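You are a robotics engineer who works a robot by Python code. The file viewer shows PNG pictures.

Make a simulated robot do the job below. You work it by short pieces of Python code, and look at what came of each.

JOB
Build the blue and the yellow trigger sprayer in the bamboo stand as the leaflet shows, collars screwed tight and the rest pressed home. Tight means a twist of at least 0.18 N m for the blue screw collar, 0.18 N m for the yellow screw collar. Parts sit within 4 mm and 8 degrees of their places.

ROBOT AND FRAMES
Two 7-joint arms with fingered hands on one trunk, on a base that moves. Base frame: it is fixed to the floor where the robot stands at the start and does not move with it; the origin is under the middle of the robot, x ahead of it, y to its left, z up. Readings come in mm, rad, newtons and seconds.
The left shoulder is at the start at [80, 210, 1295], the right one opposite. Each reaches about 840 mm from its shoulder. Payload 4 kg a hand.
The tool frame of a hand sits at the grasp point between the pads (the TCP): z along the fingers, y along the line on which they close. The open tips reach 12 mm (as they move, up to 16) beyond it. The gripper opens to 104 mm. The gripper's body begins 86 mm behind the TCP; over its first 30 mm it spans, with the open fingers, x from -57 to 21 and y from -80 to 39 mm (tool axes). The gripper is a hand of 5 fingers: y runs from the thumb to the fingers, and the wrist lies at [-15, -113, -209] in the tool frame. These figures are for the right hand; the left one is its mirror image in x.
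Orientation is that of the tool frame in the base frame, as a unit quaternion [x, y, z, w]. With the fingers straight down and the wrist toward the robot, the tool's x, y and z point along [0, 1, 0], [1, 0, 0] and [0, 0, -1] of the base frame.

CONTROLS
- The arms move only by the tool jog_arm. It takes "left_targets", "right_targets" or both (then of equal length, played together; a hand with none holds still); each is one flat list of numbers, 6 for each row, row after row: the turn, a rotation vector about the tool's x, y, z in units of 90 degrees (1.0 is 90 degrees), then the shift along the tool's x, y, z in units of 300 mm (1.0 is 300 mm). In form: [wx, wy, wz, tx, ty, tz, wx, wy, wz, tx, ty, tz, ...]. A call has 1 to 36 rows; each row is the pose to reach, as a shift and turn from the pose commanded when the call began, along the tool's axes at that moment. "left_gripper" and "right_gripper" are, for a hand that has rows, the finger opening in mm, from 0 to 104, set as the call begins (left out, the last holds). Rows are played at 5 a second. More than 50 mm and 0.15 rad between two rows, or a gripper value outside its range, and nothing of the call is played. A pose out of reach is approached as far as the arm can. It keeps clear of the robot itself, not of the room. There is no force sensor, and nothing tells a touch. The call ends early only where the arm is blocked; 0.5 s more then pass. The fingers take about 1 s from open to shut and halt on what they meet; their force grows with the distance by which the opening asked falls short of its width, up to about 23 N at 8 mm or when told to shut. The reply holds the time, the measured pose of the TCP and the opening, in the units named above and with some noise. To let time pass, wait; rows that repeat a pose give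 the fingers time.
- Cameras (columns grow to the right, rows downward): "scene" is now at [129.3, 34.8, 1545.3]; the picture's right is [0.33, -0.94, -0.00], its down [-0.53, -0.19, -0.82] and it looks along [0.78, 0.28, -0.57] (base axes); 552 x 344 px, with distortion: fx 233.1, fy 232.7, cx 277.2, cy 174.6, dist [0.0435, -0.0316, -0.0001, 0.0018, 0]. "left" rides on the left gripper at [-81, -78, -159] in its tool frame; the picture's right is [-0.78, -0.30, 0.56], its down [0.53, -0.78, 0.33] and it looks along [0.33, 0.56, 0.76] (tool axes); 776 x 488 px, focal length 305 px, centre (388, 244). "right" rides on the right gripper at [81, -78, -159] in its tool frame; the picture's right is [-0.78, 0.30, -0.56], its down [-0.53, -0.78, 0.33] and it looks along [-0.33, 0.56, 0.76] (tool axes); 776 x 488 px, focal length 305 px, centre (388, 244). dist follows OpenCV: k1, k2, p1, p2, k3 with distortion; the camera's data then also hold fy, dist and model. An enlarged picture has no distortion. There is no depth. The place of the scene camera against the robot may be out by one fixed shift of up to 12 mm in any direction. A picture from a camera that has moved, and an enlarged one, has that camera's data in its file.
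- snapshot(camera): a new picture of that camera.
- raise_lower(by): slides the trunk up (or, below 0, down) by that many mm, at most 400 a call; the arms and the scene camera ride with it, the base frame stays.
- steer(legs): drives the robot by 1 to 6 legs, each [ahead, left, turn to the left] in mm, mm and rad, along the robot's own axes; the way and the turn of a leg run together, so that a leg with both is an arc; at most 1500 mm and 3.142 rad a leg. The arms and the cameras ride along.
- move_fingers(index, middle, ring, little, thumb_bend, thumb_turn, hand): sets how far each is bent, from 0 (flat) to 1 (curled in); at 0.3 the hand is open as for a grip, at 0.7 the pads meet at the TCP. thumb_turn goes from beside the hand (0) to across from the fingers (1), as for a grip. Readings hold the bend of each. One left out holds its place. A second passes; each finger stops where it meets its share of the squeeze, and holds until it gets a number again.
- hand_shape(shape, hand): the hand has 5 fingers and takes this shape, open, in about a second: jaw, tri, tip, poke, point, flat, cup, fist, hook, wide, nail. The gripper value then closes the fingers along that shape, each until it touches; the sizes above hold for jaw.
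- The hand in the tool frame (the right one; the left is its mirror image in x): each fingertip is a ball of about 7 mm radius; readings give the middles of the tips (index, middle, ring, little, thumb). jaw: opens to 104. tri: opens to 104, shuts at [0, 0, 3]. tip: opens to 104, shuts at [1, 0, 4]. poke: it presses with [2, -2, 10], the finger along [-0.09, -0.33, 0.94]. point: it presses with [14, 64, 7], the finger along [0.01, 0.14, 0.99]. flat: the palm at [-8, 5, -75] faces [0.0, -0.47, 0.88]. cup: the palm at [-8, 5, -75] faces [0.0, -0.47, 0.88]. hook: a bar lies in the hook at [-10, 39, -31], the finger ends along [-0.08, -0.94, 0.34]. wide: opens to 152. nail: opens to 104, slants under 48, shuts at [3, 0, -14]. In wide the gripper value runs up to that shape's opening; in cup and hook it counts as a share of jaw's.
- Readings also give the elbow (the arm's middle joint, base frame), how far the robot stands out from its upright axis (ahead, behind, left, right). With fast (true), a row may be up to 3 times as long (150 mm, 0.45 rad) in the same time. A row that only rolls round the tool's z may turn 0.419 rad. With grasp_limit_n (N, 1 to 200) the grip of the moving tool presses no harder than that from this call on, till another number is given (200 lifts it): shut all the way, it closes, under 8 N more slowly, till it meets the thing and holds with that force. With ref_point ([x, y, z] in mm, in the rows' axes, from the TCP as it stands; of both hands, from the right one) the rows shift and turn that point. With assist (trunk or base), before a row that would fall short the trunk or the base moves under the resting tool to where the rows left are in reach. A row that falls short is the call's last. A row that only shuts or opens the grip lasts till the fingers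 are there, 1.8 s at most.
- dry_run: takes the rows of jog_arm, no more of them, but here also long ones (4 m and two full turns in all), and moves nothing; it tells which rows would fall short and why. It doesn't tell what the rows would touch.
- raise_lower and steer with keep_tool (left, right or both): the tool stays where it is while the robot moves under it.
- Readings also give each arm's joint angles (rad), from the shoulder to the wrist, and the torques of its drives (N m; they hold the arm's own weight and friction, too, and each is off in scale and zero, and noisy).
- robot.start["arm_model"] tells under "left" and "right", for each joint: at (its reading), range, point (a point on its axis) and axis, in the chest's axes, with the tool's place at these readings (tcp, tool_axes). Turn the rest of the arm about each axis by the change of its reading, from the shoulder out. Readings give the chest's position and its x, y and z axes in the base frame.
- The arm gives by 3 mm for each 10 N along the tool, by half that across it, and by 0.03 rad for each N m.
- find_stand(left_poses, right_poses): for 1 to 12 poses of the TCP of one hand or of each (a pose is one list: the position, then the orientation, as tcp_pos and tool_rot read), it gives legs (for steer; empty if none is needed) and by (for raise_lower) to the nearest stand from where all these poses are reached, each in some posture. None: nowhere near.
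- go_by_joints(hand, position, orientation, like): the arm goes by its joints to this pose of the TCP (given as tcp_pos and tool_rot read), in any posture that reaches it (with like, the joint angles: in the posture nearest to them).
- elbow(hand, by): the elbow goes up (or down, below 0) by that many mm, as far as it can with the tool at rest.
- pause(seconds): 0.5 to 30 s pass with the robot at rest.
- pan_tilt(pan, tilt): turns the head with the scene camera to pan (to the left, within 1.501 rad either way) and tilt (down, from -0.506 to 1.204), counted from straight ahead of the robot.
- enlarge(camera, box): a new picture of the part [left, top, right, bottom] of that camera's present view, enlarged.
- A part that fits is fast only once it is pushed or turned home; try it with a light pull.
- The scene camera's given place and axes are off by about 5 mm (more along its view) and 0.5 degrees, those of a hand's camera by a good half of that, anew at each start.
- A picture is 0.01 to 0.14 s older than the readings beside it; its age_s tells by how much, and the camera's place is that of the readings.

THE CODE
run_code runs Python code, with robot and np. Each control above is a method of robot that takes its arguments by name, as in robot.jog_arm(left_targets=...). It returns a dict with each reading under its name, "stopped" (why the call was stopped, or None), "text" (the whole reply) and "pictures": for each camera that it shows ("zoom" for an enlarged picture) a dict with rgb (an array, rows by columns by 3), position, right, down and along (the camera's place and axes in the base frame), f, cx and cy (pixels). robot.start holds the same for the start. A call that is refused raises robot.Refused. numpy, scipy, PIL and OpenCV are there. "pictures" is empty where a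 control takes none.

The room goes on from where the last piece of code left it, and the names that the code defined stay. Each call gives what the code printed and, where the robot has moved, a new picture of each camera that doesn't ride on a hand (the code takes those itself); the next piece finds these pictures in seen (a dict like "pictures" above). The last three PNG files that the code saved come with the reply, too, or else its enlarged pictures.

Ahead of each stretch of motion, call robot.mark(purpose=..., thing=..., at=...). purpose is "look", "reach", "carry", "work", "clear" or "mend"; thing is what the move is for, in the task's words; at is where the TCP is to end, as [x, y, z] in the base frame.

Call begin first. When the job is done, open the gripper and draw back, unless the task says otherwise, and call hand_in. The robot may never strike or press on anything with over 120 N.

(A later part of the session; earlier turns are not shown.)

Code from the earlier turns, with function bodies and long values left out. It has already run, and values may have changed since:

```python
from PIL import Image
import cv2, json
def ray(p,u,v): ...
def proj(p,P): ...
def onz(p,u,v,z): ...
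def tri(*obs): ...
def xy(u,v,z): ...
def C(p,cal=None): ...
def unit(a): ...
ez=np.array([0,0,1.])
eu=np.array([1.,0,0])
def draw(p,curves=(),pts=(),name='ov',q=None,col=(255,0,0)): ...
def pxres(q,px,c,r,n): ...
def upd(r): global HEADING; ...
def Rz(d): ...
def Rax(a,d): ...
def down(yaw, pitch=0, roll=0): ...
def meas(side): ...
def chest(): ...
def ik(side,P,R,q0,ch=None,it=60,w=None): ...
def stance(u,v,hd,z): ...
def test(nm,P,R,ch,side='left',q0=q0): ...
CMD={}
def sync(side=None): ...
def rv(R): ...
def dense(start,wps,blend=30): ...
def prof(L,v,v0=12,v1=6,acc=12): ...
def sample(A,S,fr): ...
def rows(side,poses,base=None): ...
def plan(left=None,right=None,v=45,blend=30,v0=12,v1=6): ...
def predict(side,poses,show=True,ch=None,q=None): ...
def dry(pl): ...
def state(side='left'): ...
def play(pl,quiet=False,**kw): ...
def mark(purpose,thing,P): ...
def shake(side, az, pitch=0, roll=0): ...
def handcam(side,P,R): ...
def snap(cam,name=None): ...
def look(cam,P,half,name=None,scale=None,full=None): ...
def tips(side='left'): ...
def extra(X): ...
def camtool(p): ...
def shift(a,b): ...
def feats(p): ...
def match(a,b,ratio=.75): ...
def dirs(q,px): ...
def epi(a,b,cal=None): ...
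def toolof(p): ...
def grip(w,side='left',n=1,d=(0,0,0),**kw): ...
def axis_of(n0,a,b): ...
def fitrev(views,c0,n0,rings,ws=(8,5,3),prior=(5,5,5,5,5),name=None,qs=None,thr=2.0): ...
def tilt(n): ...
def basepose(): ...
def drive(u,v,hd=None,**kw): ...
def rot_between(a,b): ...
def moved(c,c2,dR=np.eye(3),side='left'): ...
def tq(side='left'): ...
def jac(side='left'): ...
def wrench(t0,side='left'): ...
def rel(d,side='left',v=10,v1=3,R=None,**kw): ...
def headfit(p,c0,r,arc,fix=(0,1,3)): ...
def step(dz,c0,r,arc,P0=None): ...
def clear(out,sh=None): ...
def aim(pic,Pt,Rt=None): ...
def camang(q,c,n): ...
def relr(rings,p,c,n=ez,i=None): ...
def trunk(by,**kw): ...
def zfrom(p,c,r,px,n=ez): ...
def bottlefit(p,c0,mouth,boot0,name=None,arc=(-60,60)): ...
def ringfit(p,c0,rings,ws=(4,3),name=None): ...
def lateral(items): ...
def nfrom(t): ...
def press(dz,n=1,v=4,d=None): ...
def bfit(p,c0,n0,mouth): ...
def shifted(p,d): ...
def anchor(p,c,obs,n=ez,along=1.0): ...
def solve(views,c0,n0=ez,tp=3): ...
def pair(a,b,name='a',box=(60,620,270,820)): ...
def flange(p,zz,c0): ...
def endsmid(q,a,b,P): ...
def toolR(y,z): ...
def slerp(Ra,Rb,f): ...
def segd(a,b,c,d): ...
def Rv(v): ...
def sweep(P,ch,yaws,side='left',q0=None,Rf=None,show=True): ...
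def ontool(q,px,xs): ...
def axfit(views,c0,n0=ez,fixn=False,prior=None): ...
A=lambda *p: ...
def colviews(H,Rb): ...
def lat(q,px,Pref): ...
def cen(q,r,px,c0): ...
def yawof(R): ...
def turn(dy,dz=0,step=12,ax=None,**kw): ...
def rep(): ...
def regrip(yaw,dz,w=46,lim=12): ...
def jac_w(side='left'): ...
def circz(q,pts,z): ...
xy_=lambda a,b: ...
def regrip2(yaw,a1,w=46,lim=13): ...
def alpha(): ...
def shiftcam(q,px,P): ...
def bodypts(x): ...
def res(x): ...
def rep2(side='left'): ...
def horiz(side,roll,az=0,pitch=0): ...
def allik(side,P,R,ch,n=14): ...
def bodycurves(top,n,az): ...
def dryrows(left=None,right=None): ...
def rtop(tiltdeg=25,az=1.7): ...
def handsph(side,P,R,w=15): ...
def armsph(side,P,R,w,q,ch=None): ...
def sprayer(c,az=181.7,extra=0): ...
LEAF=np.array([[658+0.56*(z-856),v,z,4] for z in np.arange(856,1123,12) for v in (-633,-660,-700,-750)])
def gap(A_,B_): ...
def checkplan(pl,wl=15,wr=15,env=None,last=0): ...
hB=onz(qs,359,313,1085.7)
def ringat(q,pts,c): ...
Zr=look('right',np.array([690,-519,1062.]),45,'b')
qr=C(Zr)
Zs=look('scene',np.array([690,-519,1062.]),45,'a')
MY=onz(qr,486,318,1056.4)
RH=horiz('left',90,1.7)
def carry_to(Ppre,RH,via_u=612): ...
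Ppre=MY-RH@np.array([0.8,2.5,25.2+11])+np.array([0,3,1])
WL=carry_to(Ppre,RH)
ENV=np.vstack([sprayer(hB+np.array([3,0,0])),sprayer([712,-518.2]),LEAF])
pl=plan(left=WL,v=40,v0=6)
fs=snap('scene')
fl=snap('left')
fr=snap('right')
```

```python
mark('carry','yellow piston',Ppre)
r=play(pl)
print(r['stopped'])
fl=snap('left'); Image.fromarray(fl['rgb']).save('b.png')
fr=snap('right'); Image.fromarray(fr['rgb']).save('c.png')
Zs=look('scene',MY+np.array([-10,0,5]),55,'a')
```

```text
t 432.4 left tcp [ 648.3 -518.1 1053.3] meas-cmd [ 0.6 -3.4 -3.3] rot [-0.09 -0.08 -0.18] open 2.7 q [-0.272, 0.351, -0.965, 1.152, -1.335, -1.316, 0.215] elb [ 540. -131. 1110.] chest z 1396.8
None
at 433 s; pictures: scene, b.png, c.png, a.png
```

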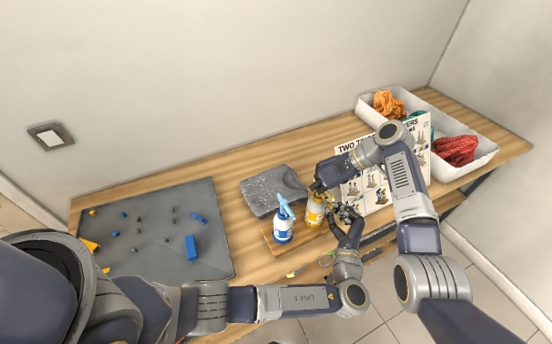

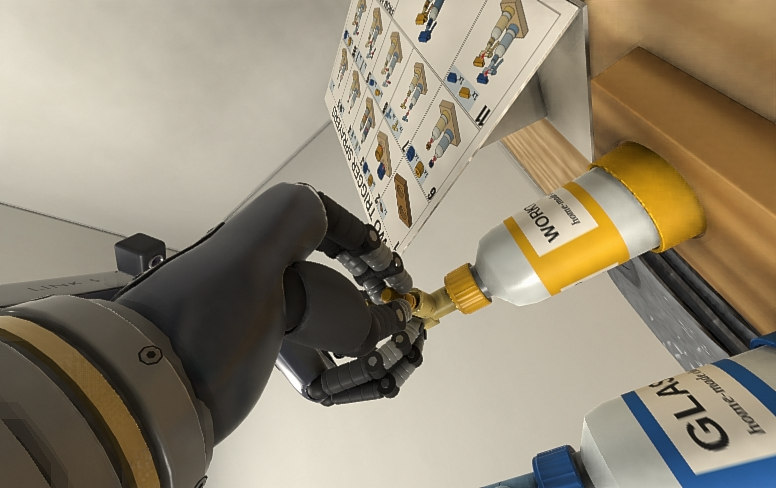

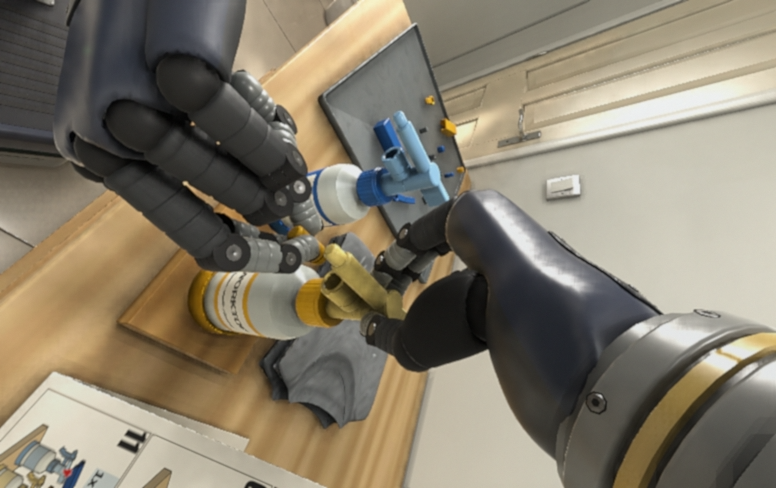

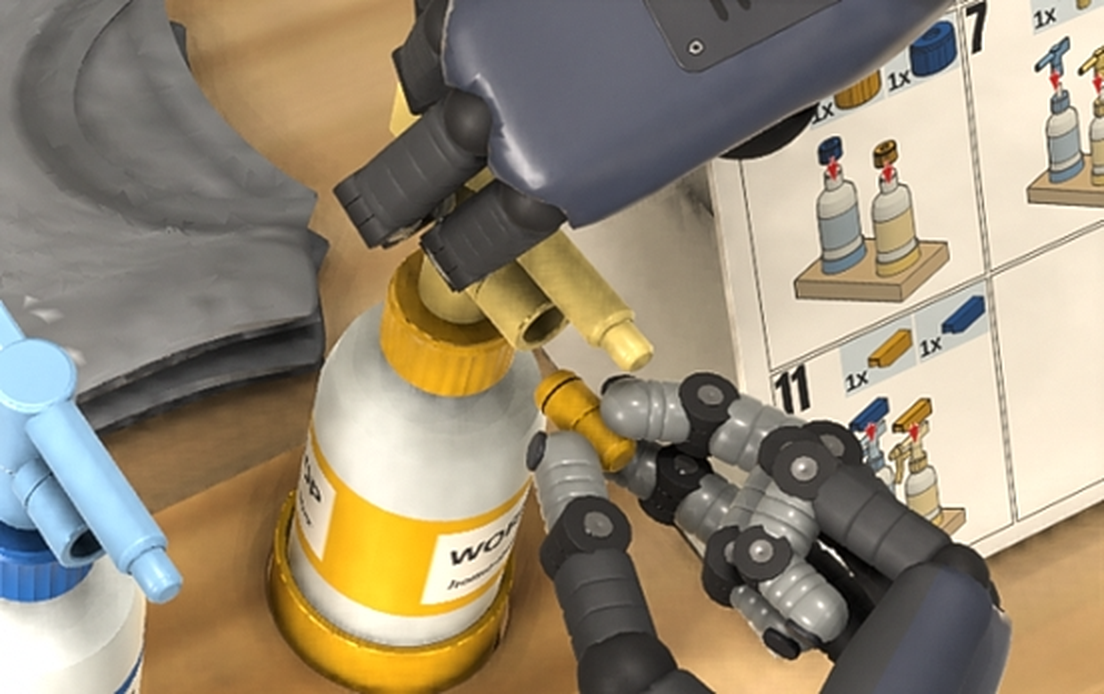

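```python
Pm=MY+np.array([-10,0,0])
Zs=look('scene',Pm,25,'a')
Zl=look('left',Pm,25,'b')
Zr=look('right',Pm,25,'c')
print([z['rgb'].shape for z in (Zs,Zl,Zr)])
```

```text
[(694, 1104, 3), (683, 1086, 3), (683, 1086, 3)]
at 433 s; pictures: a.png, b.png, c.png
```

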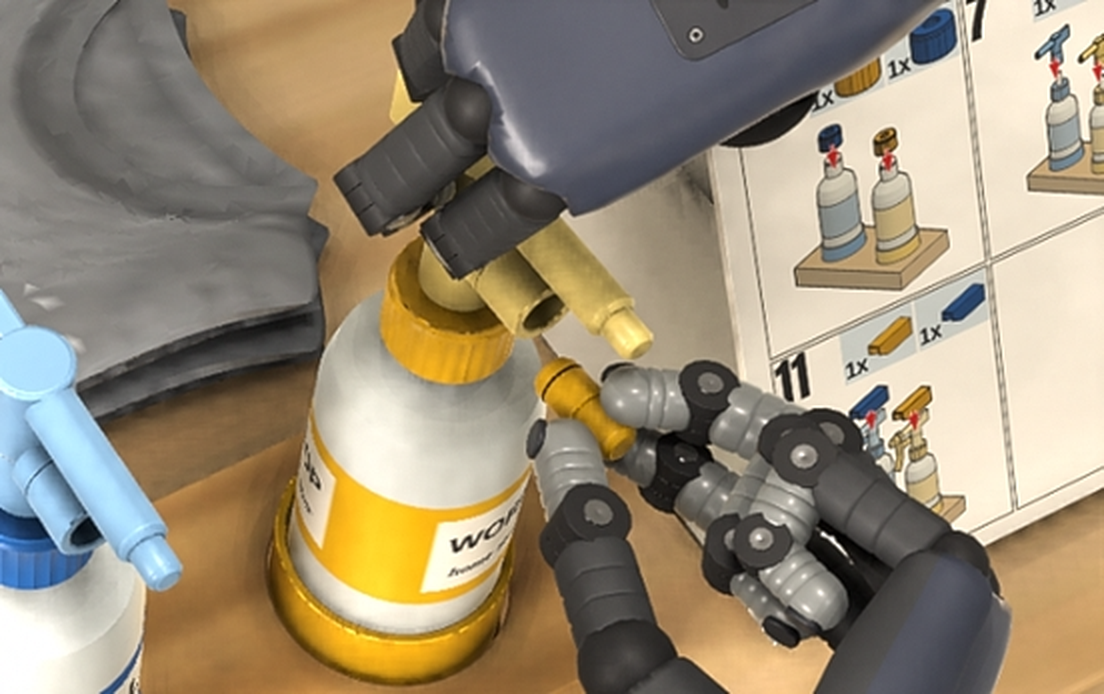

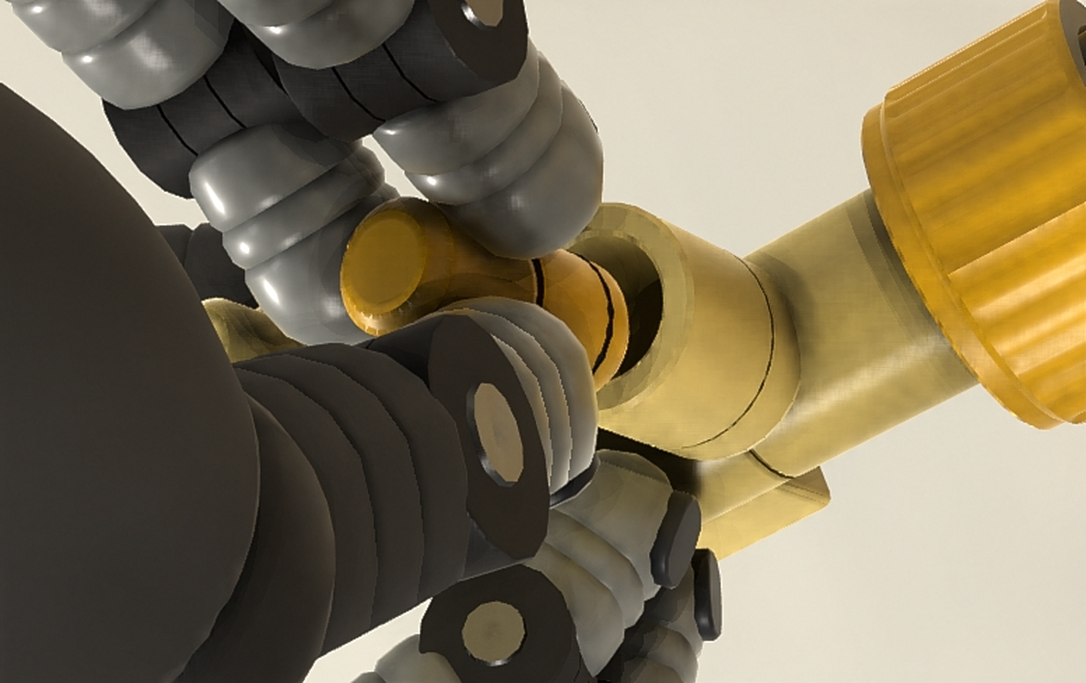

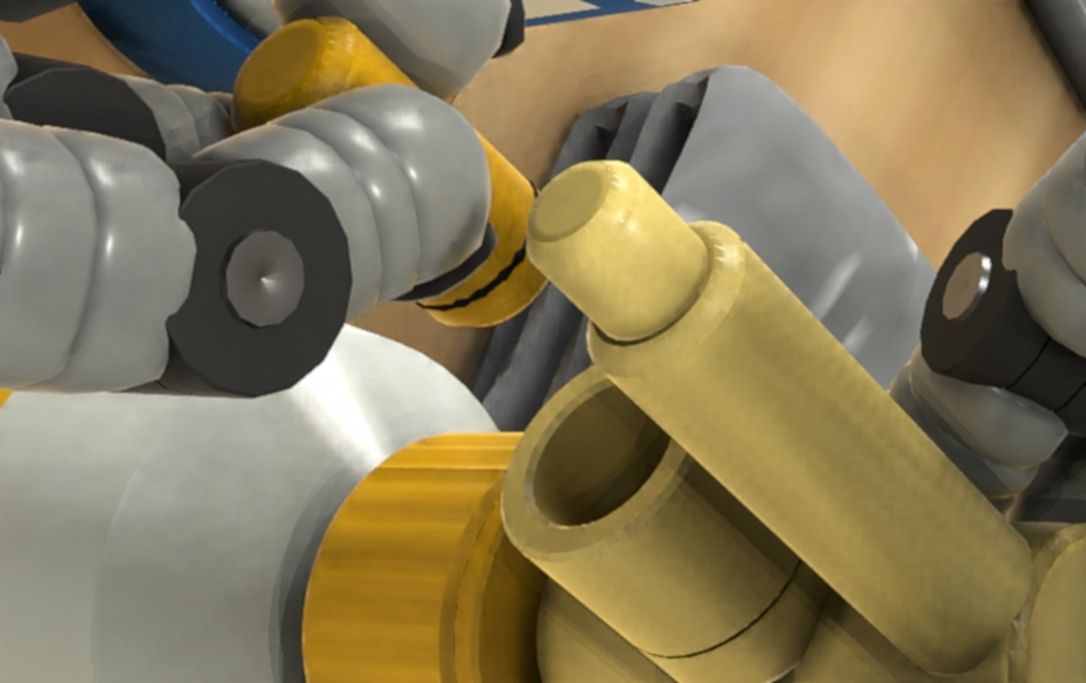

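```python
from scipy.optimize import least_squares
def circ3(c,n,R,k=120):
    n=unit(np.array(n,float));a=unit(np.cross(n,ez if abs(n[2])<.9 else eu));b=np.cross(n,a);t=np.linspace(0,2*np.pi,k)
    return np.array(c)+R*(np.outer(np.cos(t),a)+np.outer(np.sin(t),b))
def cfit(q,pts,n,R,P0,freeR=False):
    """centre of circle (normal n) at the same camera range as P0"""
    d=unit(P0-q['position']);a=unit(np.cross(d,ez));b=np.cross(d,a);pts=np.array(pts,float)
    def f(x):
        cv=np.array(proj(q,circ3(P0+x[0]*a+x[1]*b,n,R+(x[2] if freeR else 0),720)))
        out=[]
        for p in pts:
            k=np.argmin(((cv-p)**2).sum(1));k=min(k,len(cv)-2);t=unit(cv[k+1]-cv[k]);e=p-cv[k];out.append(e[0]*t[1]-e[1]*t[0])
        return np.array(out+[x[2]*0.3])
    s=least_squares(f,[0,0,0],diff_step=None,x_scale=1);x=s.x
    return P0+x[0]*a+x[1]*b,R+(x[2] if freeR else 0),np.abs(s.fun).max()
def atrange(q,px,P0):
    o,d=ray(q,*px);return o+d*np.linalg.norm(P0-o)
def delta(obs):
    """obs: (q, A, B, weight), points seen in the same picture; gives B-A from the parts across the views"""
    M=[];y=[]
    for q,A_,B_,w in obs:
        d=unit(B_-q['position']);Pj=np.eye(3)-np.outer(d,d);M.append(w*Pj);y.append(w*Pj@(B_-A_))
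    M=np.vstack(M);y=np.concatenate(y);D=np.linalg.lstsq(M,y,rcond=None)[0]
    return D,(M@D-y).reshape(-1,3).round(2)
qs,ql,qr=C(Zs),C(Zl),C(Zr)
ax=Rz(1.7)@eu
print('tri mouth',tri((qs,543,314),(ql,612,308),(qr,603,455)))
print('tri rear',tri((qs,617,447),(ql,385,262),(qr,282,68)))
pm,Rm=meas('left'); print('pred rear',pm+Rm@np.array([.8,2.7,0]))
```

```text
tri mouth (array([ 684.05, -522.63, 1054.79]), [1.1, 0.9, 1.4])
tri rear (array([ 644.27, -517.99, 1053.29]), [0.5, 0.8, 1.1])
pred rear [ 648.37 -520.81 1054.1 ]
at 433 s; pictures: none, as the robot has not moved
```

```python
def crop(z,box,name,s=2,grid=25):
    im=Image.fromarray(z['rgb'] if isinstance(z,dict) else z).crop(box).resize(((box[2]-box[0])*s,(box[3]-box[1])*s),Image.LANCZOS);a=np.array(im)
    if grid:
        for x in range((box[0]//grid+1)*grid,box[2],grid):
            X=(x-box[0])*s;cv2.line(a,(X,0),(X,8),(255,0,0),1)
            if x%(2*grid)==0: cv2.putText(a,str(x),(X-14,22),0,.45,(255,0,0),1,cv2.LINE_AA)
            for y in range((box[1]//grid+1)*grid,box[3],grid): cv2.circle(a,(X,(y-box[1])*s),1,(255,0,0),-1)
        for y in range((box[1]//grid+1)*grid,box[3],grid):
            if y%(2*grid)==0: cv2.putText(a,str(y),(2,(y-box[1])*s+4),0,.45,(255,0,0),1,cv2.LINE_AA)
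    Image.fromarray(a).save(name+'.png')
M0=np.array([684,-522,1055.]);O0=np.array([670,-520,1053.5]);B0=np.array([646,-519,1053.5])
ml=cfit(ql,[(605,236),(640,254),(664,305),(650,350),(615,378)],ax,6.5,M0,True);print(ml)
mlo=cfit(ql,[(610,203),(655,228),(684,300),(665,365),(600,410)],ax,8.9,M0,True);print(mlo)
mr=cfit(qr,[(612,388),(565,425),(535,480),(545,515),(572,526),(625,502),(670,442)],ax,6.5,M0,True);print(mr)
mro=cfit(qr,[(595,367),(535,420),(502,495),(515,545),(560,562),(630,533),(688,458)],ax,8.9,M0,True);print(mro)
ol=cfit(ql,[(578,254),(600,280),(612,315),(606,350),(593,373)],ax,6.2,O0);print(ol)
orr=cfit(qr,[(415,304),(445,306),(480,293),(510,268),(527,246),(535,186)],ax,6.2,O0);print(orr)
os_=cfit(qs,[(540,404),(544,388),(556,374),(577,364)],ax,6.2,O0);print(os_)
ms=cfit(qs,[(522,326),(530,308),(548,297),(562,301),(559,317),(541,329)],ax,6.5,M0);print(ms)
D,res_=delta([(ql,ol[0],ml[0],1),(qr,orr[0],mr[0],1),(qs,os_[0],ms[0],.5)]);print(D,res_)
bl=atrange(ql,(385,262),B0);br=atrange(qr,(282,68),B0);bs=atrange(qs,(617,447),B0)
D2,res_=delta([(ql,bl,ol[0],1),(qr,br,orr[0],1),(qs,bs,os_[0],.5)]);print(D2,res_)
draw(Zl,[circ3(ml[0],ax,ml[1]),circ3(mlo[0],ax,mlo[1]),circ3(ol[0],ax,6.2)],name='b',q=ql)
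draw(Zr,[circ3(mr[0],ax,mr[1]),circ3(mro[0],ax,mro[1]),circ3(orr[0],ax,6.2)],name='c',q=qr)
im=draw(Zs,[circ3(ms[0],ax,6.5,30),circ3(os_[0],ax,6.2,30)],name=None,q=qs);crop(im,(450,250,700,480),'a',3)
```

```text
(array([ 683.6 , -523.08, 1054.9 ]), np.float64(6.402473441134172), np.float64(2.582696136224111))
(array([ 683.26, -523.53, 1055.28]), np.float64(9.162614842625409), np.float64(1.7349870940739285))
(array([ 684.65, -521.63, 1055.78]), np.float64(6.439543571887432), np.float64(1.636481131324988))
(array([ 684.55, -521.74, 1055.63]), np.float64(9.48643859572558), np.float64(2.948193494639762))
(array([ 670.27, -518.79, 1054.03]), 6.2, np.float64(2.064914468165551))
(array([ 669.92, -517.06, 1055.25]), 6.2, np.float64(39.258956987097214))
(array([ 668.7 , -516.25, 1050.86]), 6.2, np.float64(10.073206855145314))
(array([ 682.98, -522.79, 1054.88]), 6.5, np.float64(2.354509757982771))
[14.38 -5.18  1.53] [[-0.2  -0.37  0.12]
 [ 0.33 -0.13  0.21]
 [-0.26  0.99 -0.66]]
[25.13  0.69  0.55] [[ 0.19  0.3  -0.15]
 [-0.42  0.17 -0.2 ]
 [ 0.45 -0.94  0.71]]
at 433 s; pictures: b.png, c.png, a.png
```

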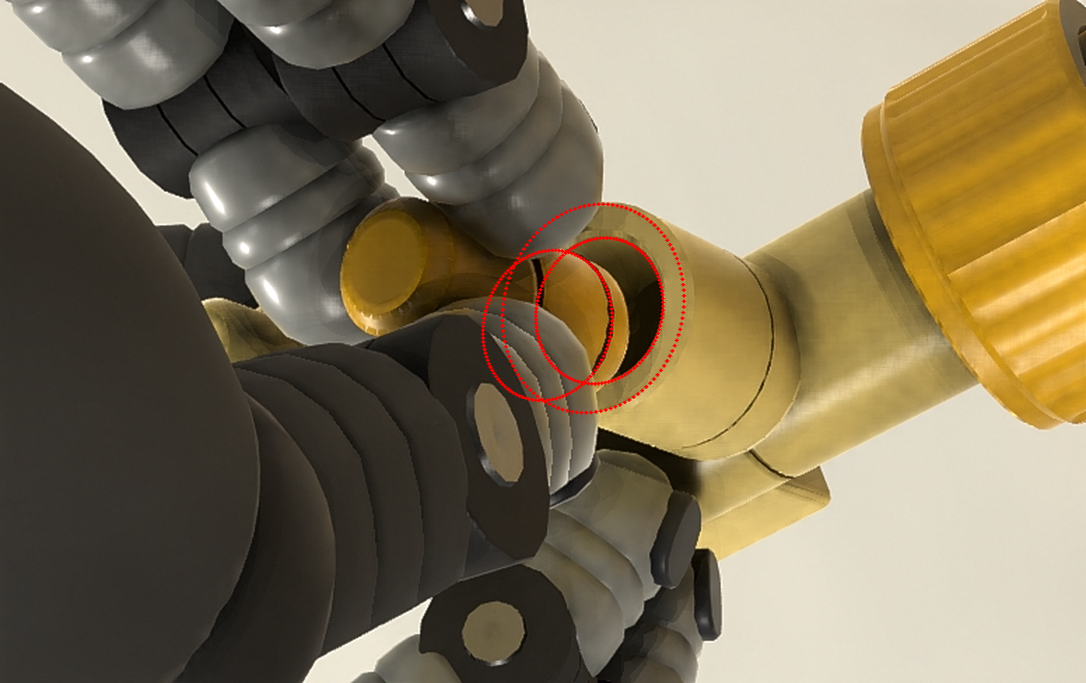

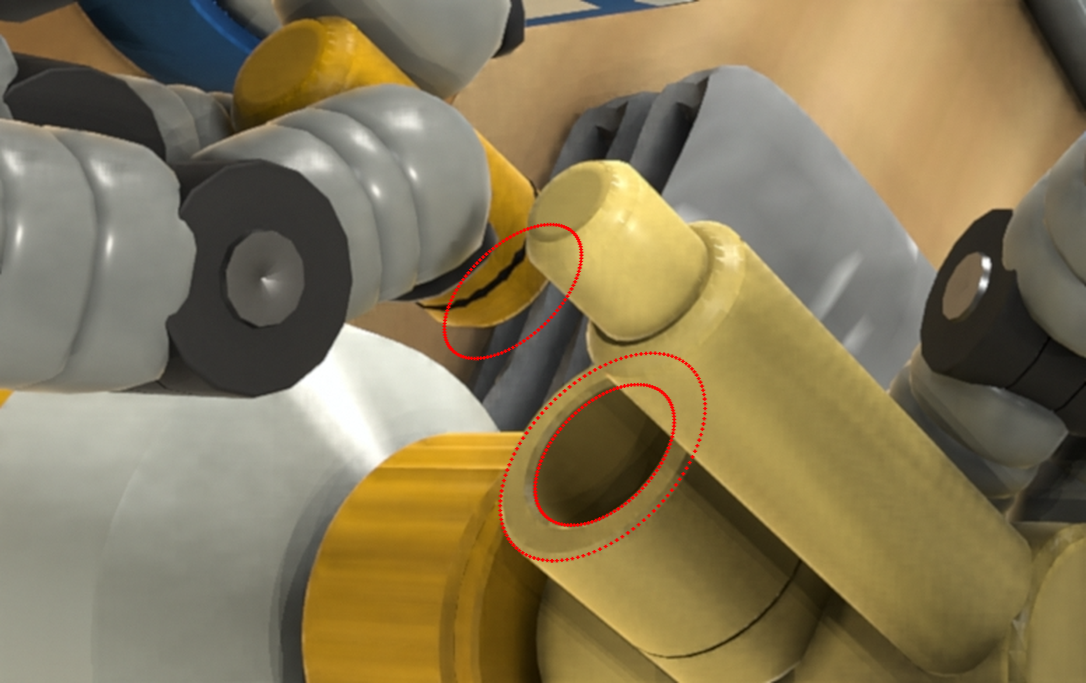

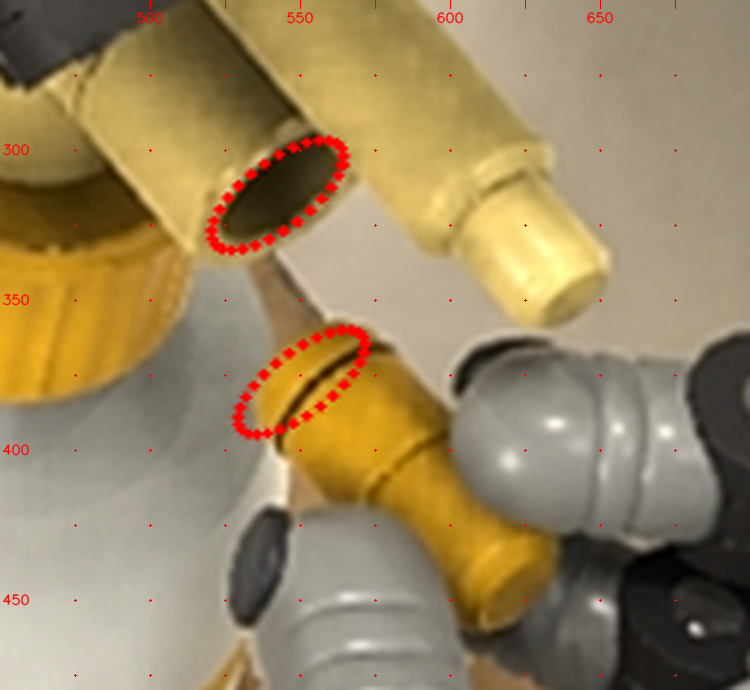

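```python
orr=cfit(qr,[(415,304),(445,306),(480,293),(510,268),(527,246),(535,186)],ax,6.2,atrange(qr,(470,240),O0));print(orr)
os_=cfit(qs,[(543,398),(546,386),(556,374),(568,367),(577,365)],ax,6.2,atrange(qs,(563,385),O0));print(os_)
D,res_=delta([(ql,ol[0],ml[0],1),(qr,orr[0],mr[0],1),(qs,os_[0],ms[0],.5)]);print(D,res_)
bl=atrange(ql,(385,262),B0);br=atrange(qr,(282,68),B0);bs=atrange(qs,(619,446),B0)
D2,res_=delta([(ql,bl,ol[0],1),(qr,br,orr[0],1),(qs,bs,os_[0],.5)]);print(D2,res_)
draw(Zr,[circ3(mr[0],ax,mr[1]),circ3(mro[0],ax,mro[1]),circ3(orr[0],ax,6.2)],name='c',q=qr)
# head's axis
pr=atrange(qr,(570,200),np.array([655,-523,1078.]));ps=atrange(qs,(639,347),np.array([655,-523,1078.]))
print(delta([(qr,mr[0],pr,1),(qs,ms[0],ps,1)]))
```

```text
(array([ 665.94, -515.45, 1053.43]), 6.2, np.float64(1.4650632794795229))
(array([ 666.13, -518.34, 1050.7 ]), 6.2, np.float64(0.6404631161323102))
[18.19 -6.26  2.78] [[ 0.06  0.01 -0.14]
 [-0.14  0.18 -0.01]
 [ 0.15 -0.38  0.28]]
[21.38  1.83 -0.79] [[-0.05 -0.02  0.09]
 [ 0.05 -0.1  -0.03]
 [-0.    0.25 -0.13]]
(array([-30.64,  -2.57,  22.85]), array([[ 0.64, -0.13,  0.39],
       [-0.64,  0.13, -0.39]]))
at 433 s; pictures: c.png
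```

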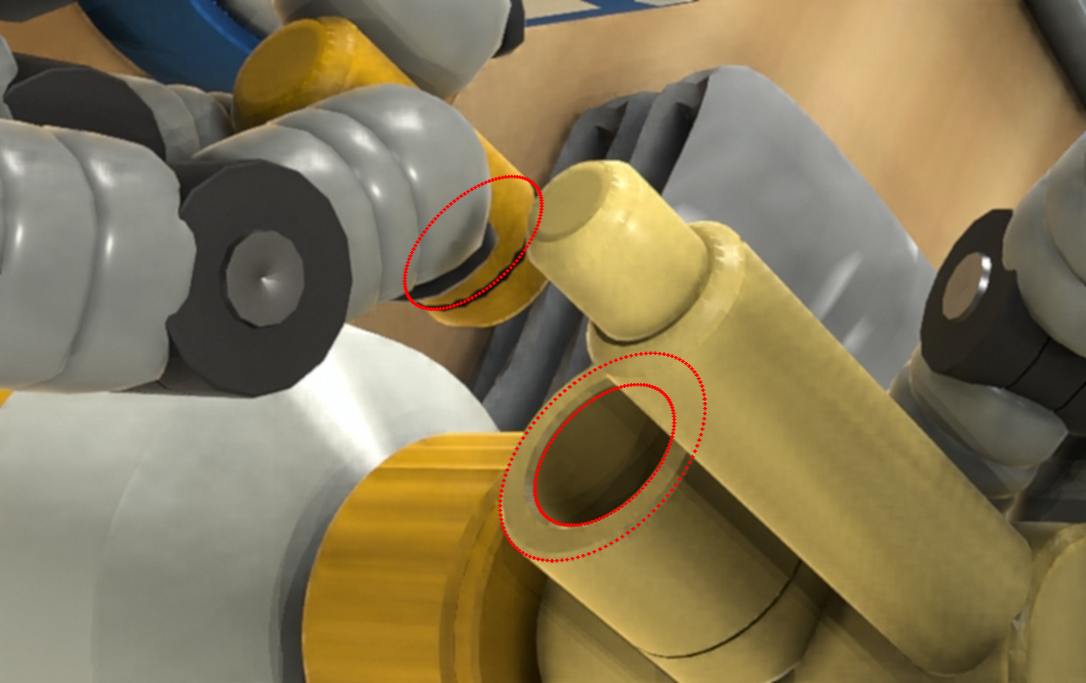

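```python
T0=tq('left');TR0=tq('right')
mark('work','yellow piston',CMD['left'][0]+np.array([10,-6.4,2.8]))
rel([9.5,-6.4,2.8],v=8)
Zs=look('scene',Pm,25,None)
Zl=look('left',Pm,25,'b')
Zr=look('right',Pm,25,'c')
crop(Zs,(450,250,700,480),'a',3)
```

```text
t 433.4 left tcp [ 657.9 -524.3 1055.9] meas-cmd [ 0.7 -3.1 -3.5] rot [-0.09 -0.08 -0.18] open 2.7 q [-0.262, 0.37, -0.955, 1.141, -1.326, -1.293, 0.211] elb [ 546. -136. 1112.] chest z 1396.8
at 434 s; pictures: scene, b.png, c.png, a.png
```

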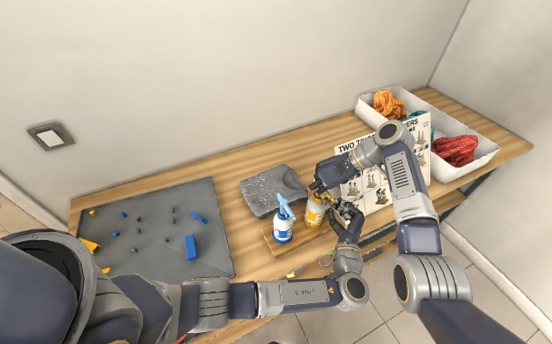

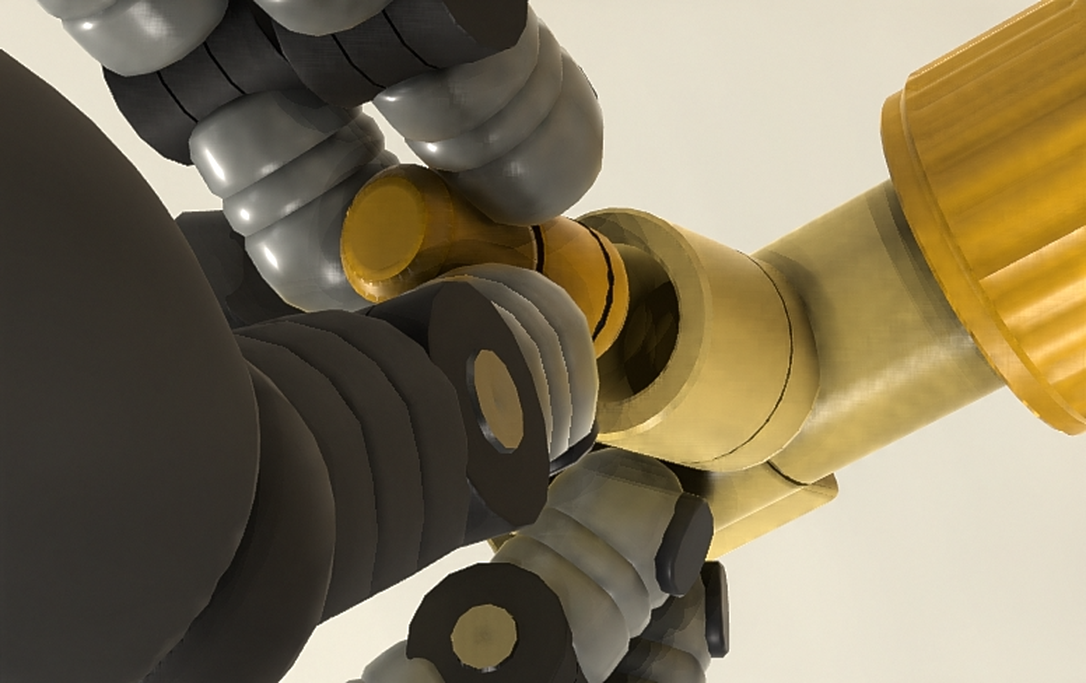

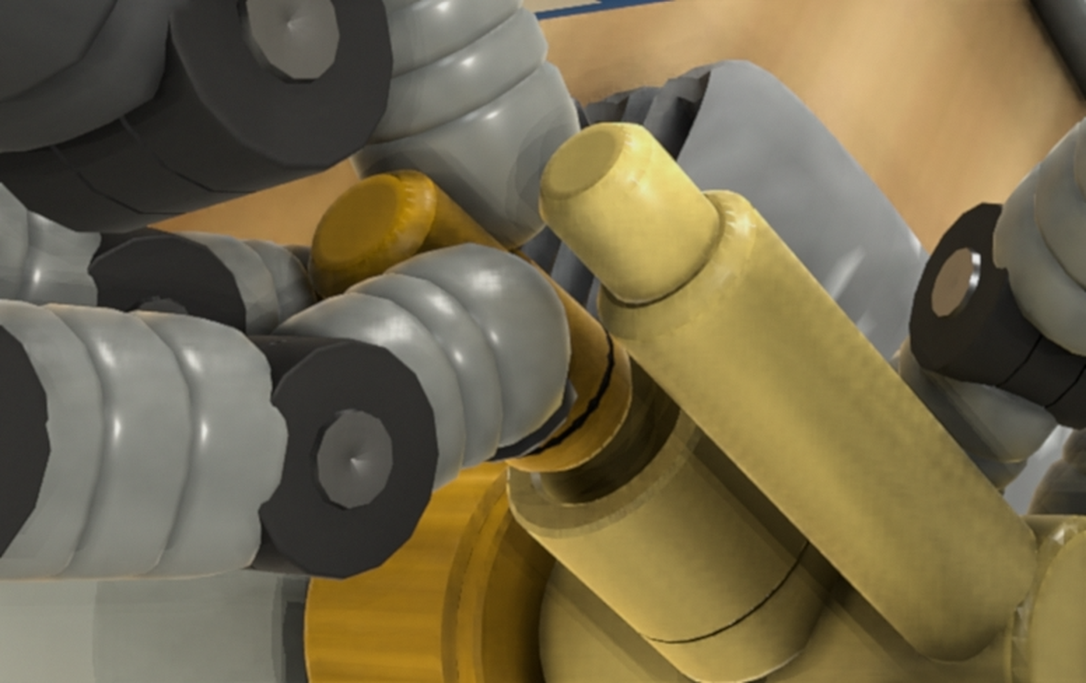

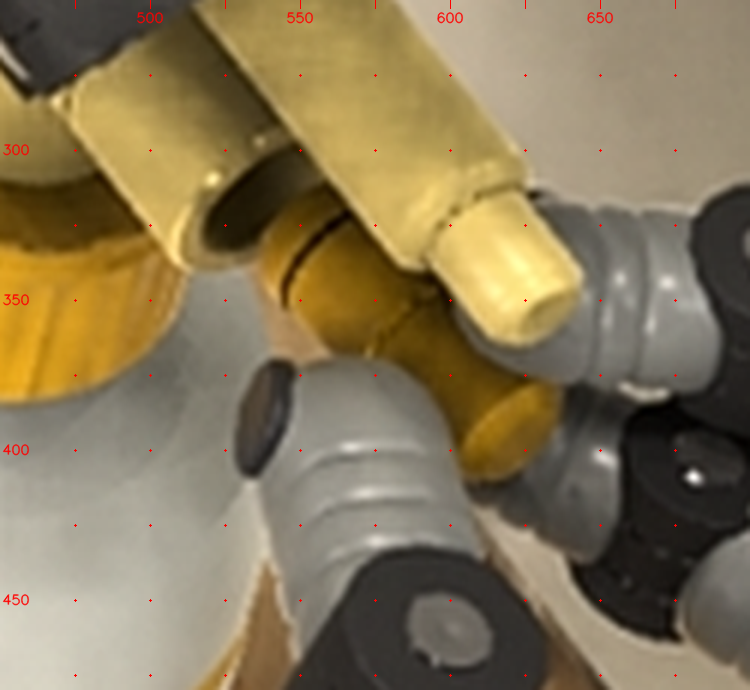

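```python
qs,ql,qr=C(Zs),C(Zl),C(Zr)
M0=np.array([684,-521,1055.5]);O0=M0-ax*8.5;B0=O0-ax*21.5
ml=cfit(ql,[(615,244),(655,260),(679,318),(665,368),(630,398)],ax,6.45,atrange(ql,(620,320),M0));print(ml)
mlo=cfit(ql,[(618,208),(665,228),(701,315),(680,390),(620,432)],ax,9.2,atrange(ql,(620,320),M0));print(mlo)
mr=cfit(qr,[(540,475),(555,498),(580,502),(630,478),(665,440),(680,405)],ax,6.45,atrange(qr,(610,430),M0));print(mr)
mro=cfit(qr,[(508,475),(520,520),(565,540),(640,508),(698,432)],ax,9.4,atrange(qr,(610,430),M0));print(mro)
ol=cfit(ql,[(580,222),(600,247),(612,283),(606,317),(594,340)],ax,6.2,atrange(ql,(548,293),O0));print(ol)
orr=cfit(qr,[(505,457),(535,452),(570,430),(600,395),(612,360),(607,333)],ax,6.2,atrange(qr,(548,392),O0));print(orr)
os_=cfit(qs,[(545,352),(546,343),(555,331),(566,322)],ax,6.2,atrange(qs,(565,338),O0));print(os_)
ms=cfit(qs,[(517,333),(520,322),(535,306),(549,299),(526,334)],ax,6.45,atrange(qs,(539,316),M0));print(ms)
D,res_=delta([(ql,ol[0],ml[0],1),(qr,orr[0],mr[0],1),(qs,os_[0],ms[0],.5)]);print(D,res_)
pr=atrange(qr,(585,160),np.array([655,-521,1078.]));ps=atrange(qs,(632,353),np.array([655,-521,1078.]))
print(delta([(qr,mr[0],pr,1),(qs,ms[0],ps,1)]))
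draw(Zl,[circ3(ml[0],ax,ml[1]),circ3(mlo[0],ax,mlo[1]),circ3(ol[0],ax,6.2)],name='b',q=ql)
draw(Zr,[circ3(mr[0],ax,mr[1]),circ3(mro[0],ax,mro[1]),circ3(orr[0],ax,6.2)],name='c',q=qr)
print(tips('left')); rep2('left'); rep2('right')
```

```text
(array([ 684.11, -521.6 , 1054.71]), 6.45, np.float64(1.4359121036257825))
(array([ 683.82, -521.97, 1055.05]), 9.2, np.float64(2.452971517831847))
(array([ 683.95, -520.23, 1055.94]), 6.45, np.float64(1.684224246938291))
(array([ 684.08, -520.42, 1055.92]), 9.4, np.float64(2.2193965246209304))
(array([ 674.91, -523.06, 1055.18]), 6.2, np.float64(1.839505651715164))
(array([ 676.38, -521.66, 1055.95]), 6.2, np.float64(0.45358535151582785))
(array([ 674.47, -523.57, 1056.21]), 6.2, np.float64(0.7254563352724586))
(array([ 682.69, -521.54, 1055.09]), 6.45, np.float64(0.7732834722034485))
[ 8.23  1.92 -0.88] [[ 0.02  0.07  0.02]
 [-0.04 -0.02 -0.05]
 [ 0.04 -0.09  0.07]]
(array([-30.8 ,  -1.41,  22.82]), array([[ 0.37, -0.07,  0.22],
       [-0.37,  0.07, -0.22]]))
[[ 662.15 -528.97 1046.61]
 [ 661.47 -530.46 1063.91]
 [ 593.19 -521.64 1080.61]
 [ 587.14 -520.68 1092.7 ]
 [ 660.11 -513.   1055.39]]
tcp [ 657.9 -524.3 1055.9] m-c [ 0.7 -3.1 -3.5] F [ 0.4 -0.4  0.1] open 2.7
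tcp [ 710.2 -522.  1078.6] m-c [-1.3  0.4  0.4] F [ 0.3  0.5 -1.7] open 11.9
at 434 s; pictures: b.png, c.png
```

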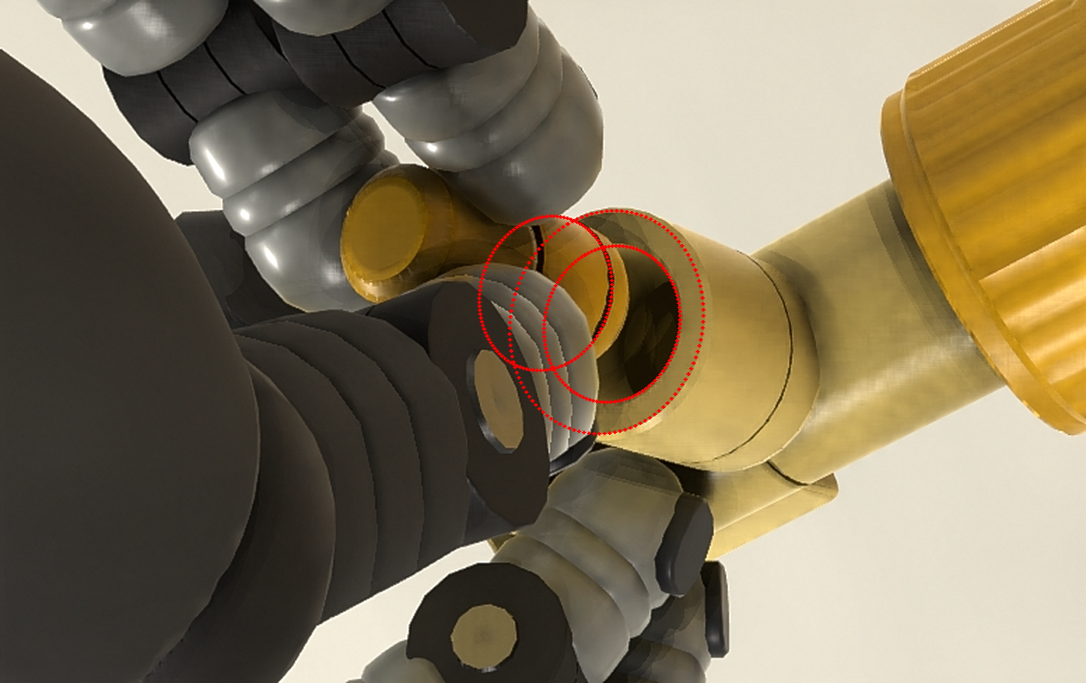

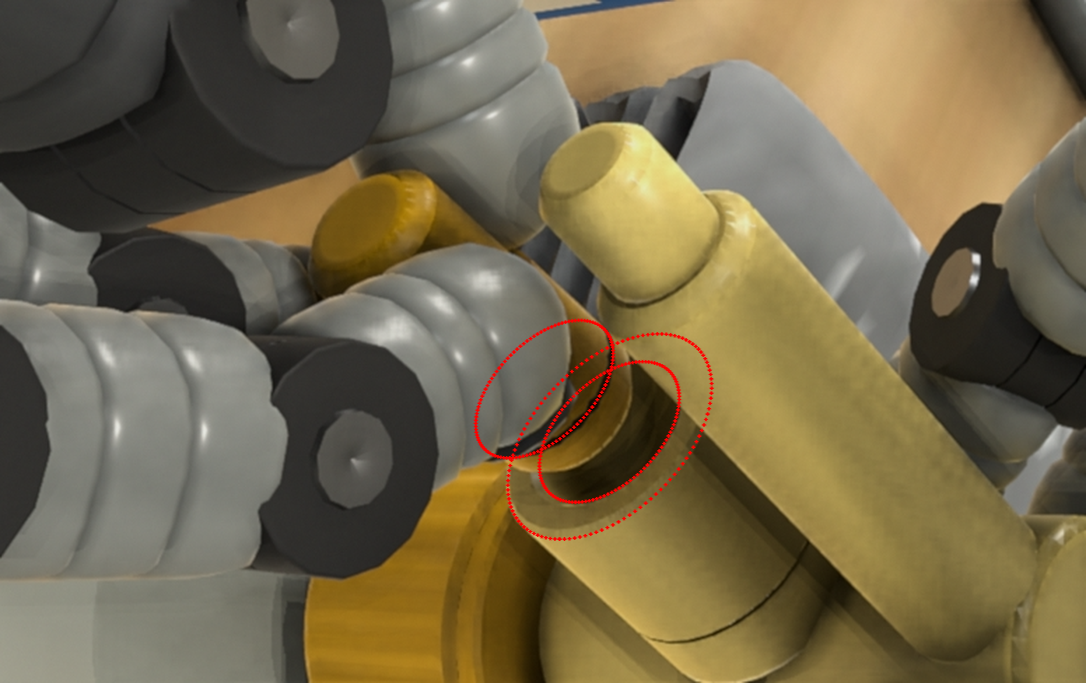

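```python
p,R=CMD['left']
p1=p+np.array([1.5,1.7,-0.8]);p2=p1+ax*9
mark('work','yellow piston',p2)
play(plan(left=[(p1,R),(p2,R)],v=7,blend=1,v0=4,v1=4))
rep2('left'); rep2('right')
Zs=look('scene',Pm,25,None)
Zl=look('left',Pm+ax*8,25,'b')
Zr=look('right',Pm,25,'c')
crop(Zs,(450,250,700,480),'a',3)
```

```text
t 434.7 left tcp [ 668.5 -523.3 1055.1] meas-cmd [ 0.7 -4.1 -3.5] rot [-0.09 -0.08 -0.18] open 1.8 q [-0.222, 0.358, -0.956, 1.148, -1.346, -1.258, 0.216] elb [ 551. -130. 1113.] chest z 1396.8
tcp [ 668.5 -523.3 1055.1] m-c [ 0.7 -4.1 -3.5] F [ 0.9  1.  -2. ] open 1.8
tcp [ 710.1 -521.6 1078.4] m-c [-1.4  0.8  0.2] F [ 0.2 -0.4 -0.9] open 11.7
at 435 s; pictures: scene, b.png, c.png, a.png
```

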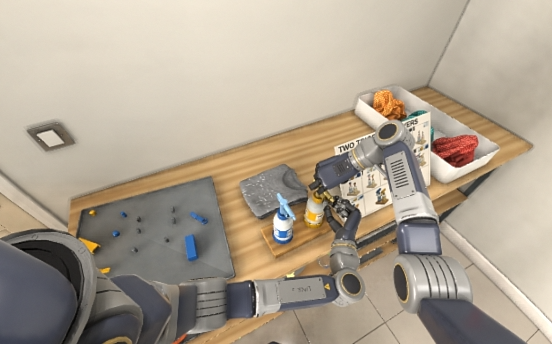

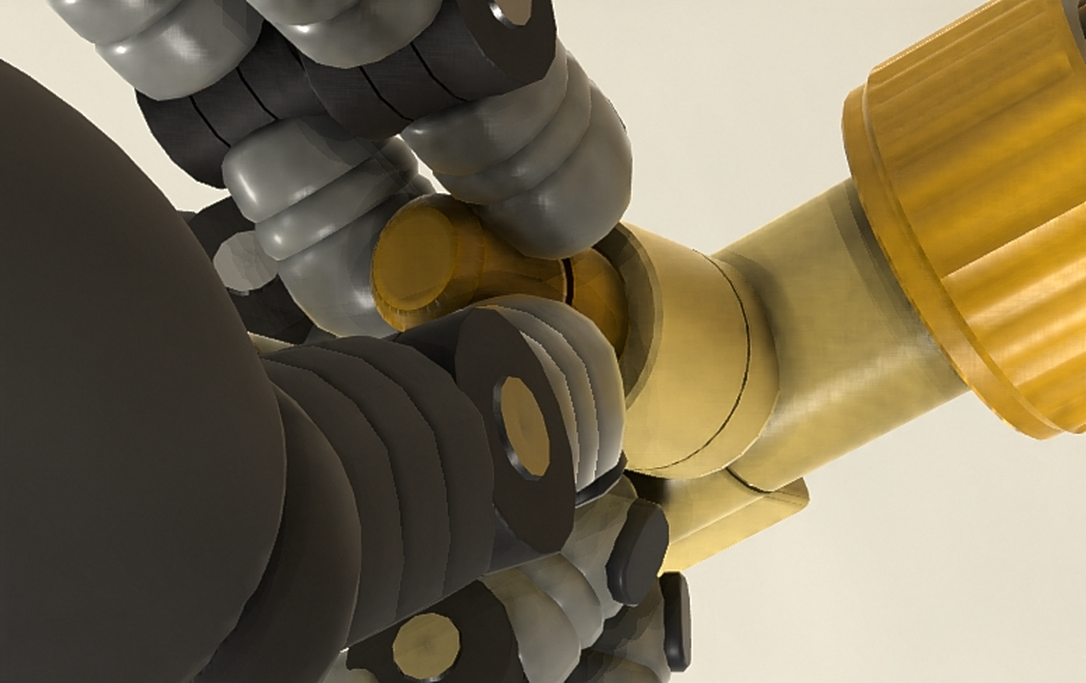

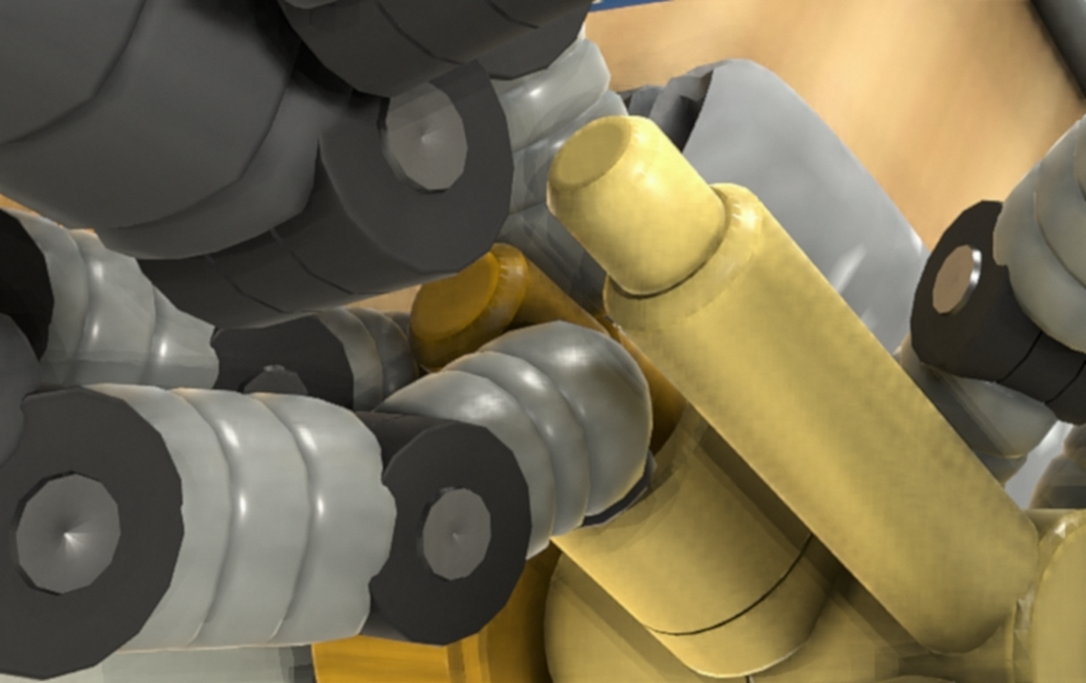

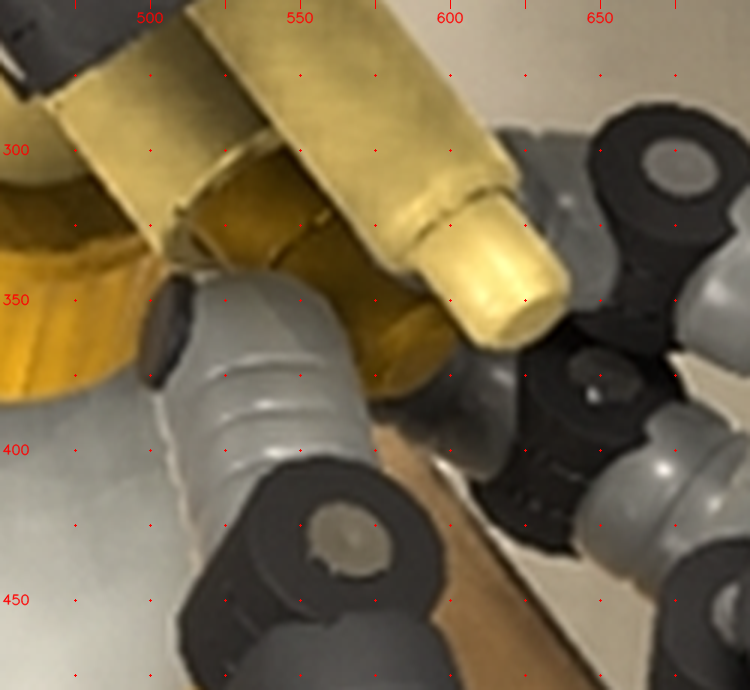

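```python
mark('work','yellow piston',CMD['left'][0]+ax*9)
rel(ax*9,v=7,v1=3,quiet=True)
rep2('left'); rep2('right')
Zs=look('scene',Pm,25,None)
Zl=look('left',Pm+ax*8,25,'b')
Zr=look('right',Pm,25,'c')
crop(Zs,(450,250,700,480),'a',3)
```

```text
tcp [ 674.9 -522.9 1055.1] m-c [-1.8 -4.  -3.5] F [ 4.7  1.  -0.7] open 2.1
tcp [ 711.8 -521.9 1077.2] m-c [ 0.3  0.4 -1. ] F [-2.1 -0.5 -1.7] open 11.7
at 435 s; pictures: scene, b.png, c.png, a.png
```

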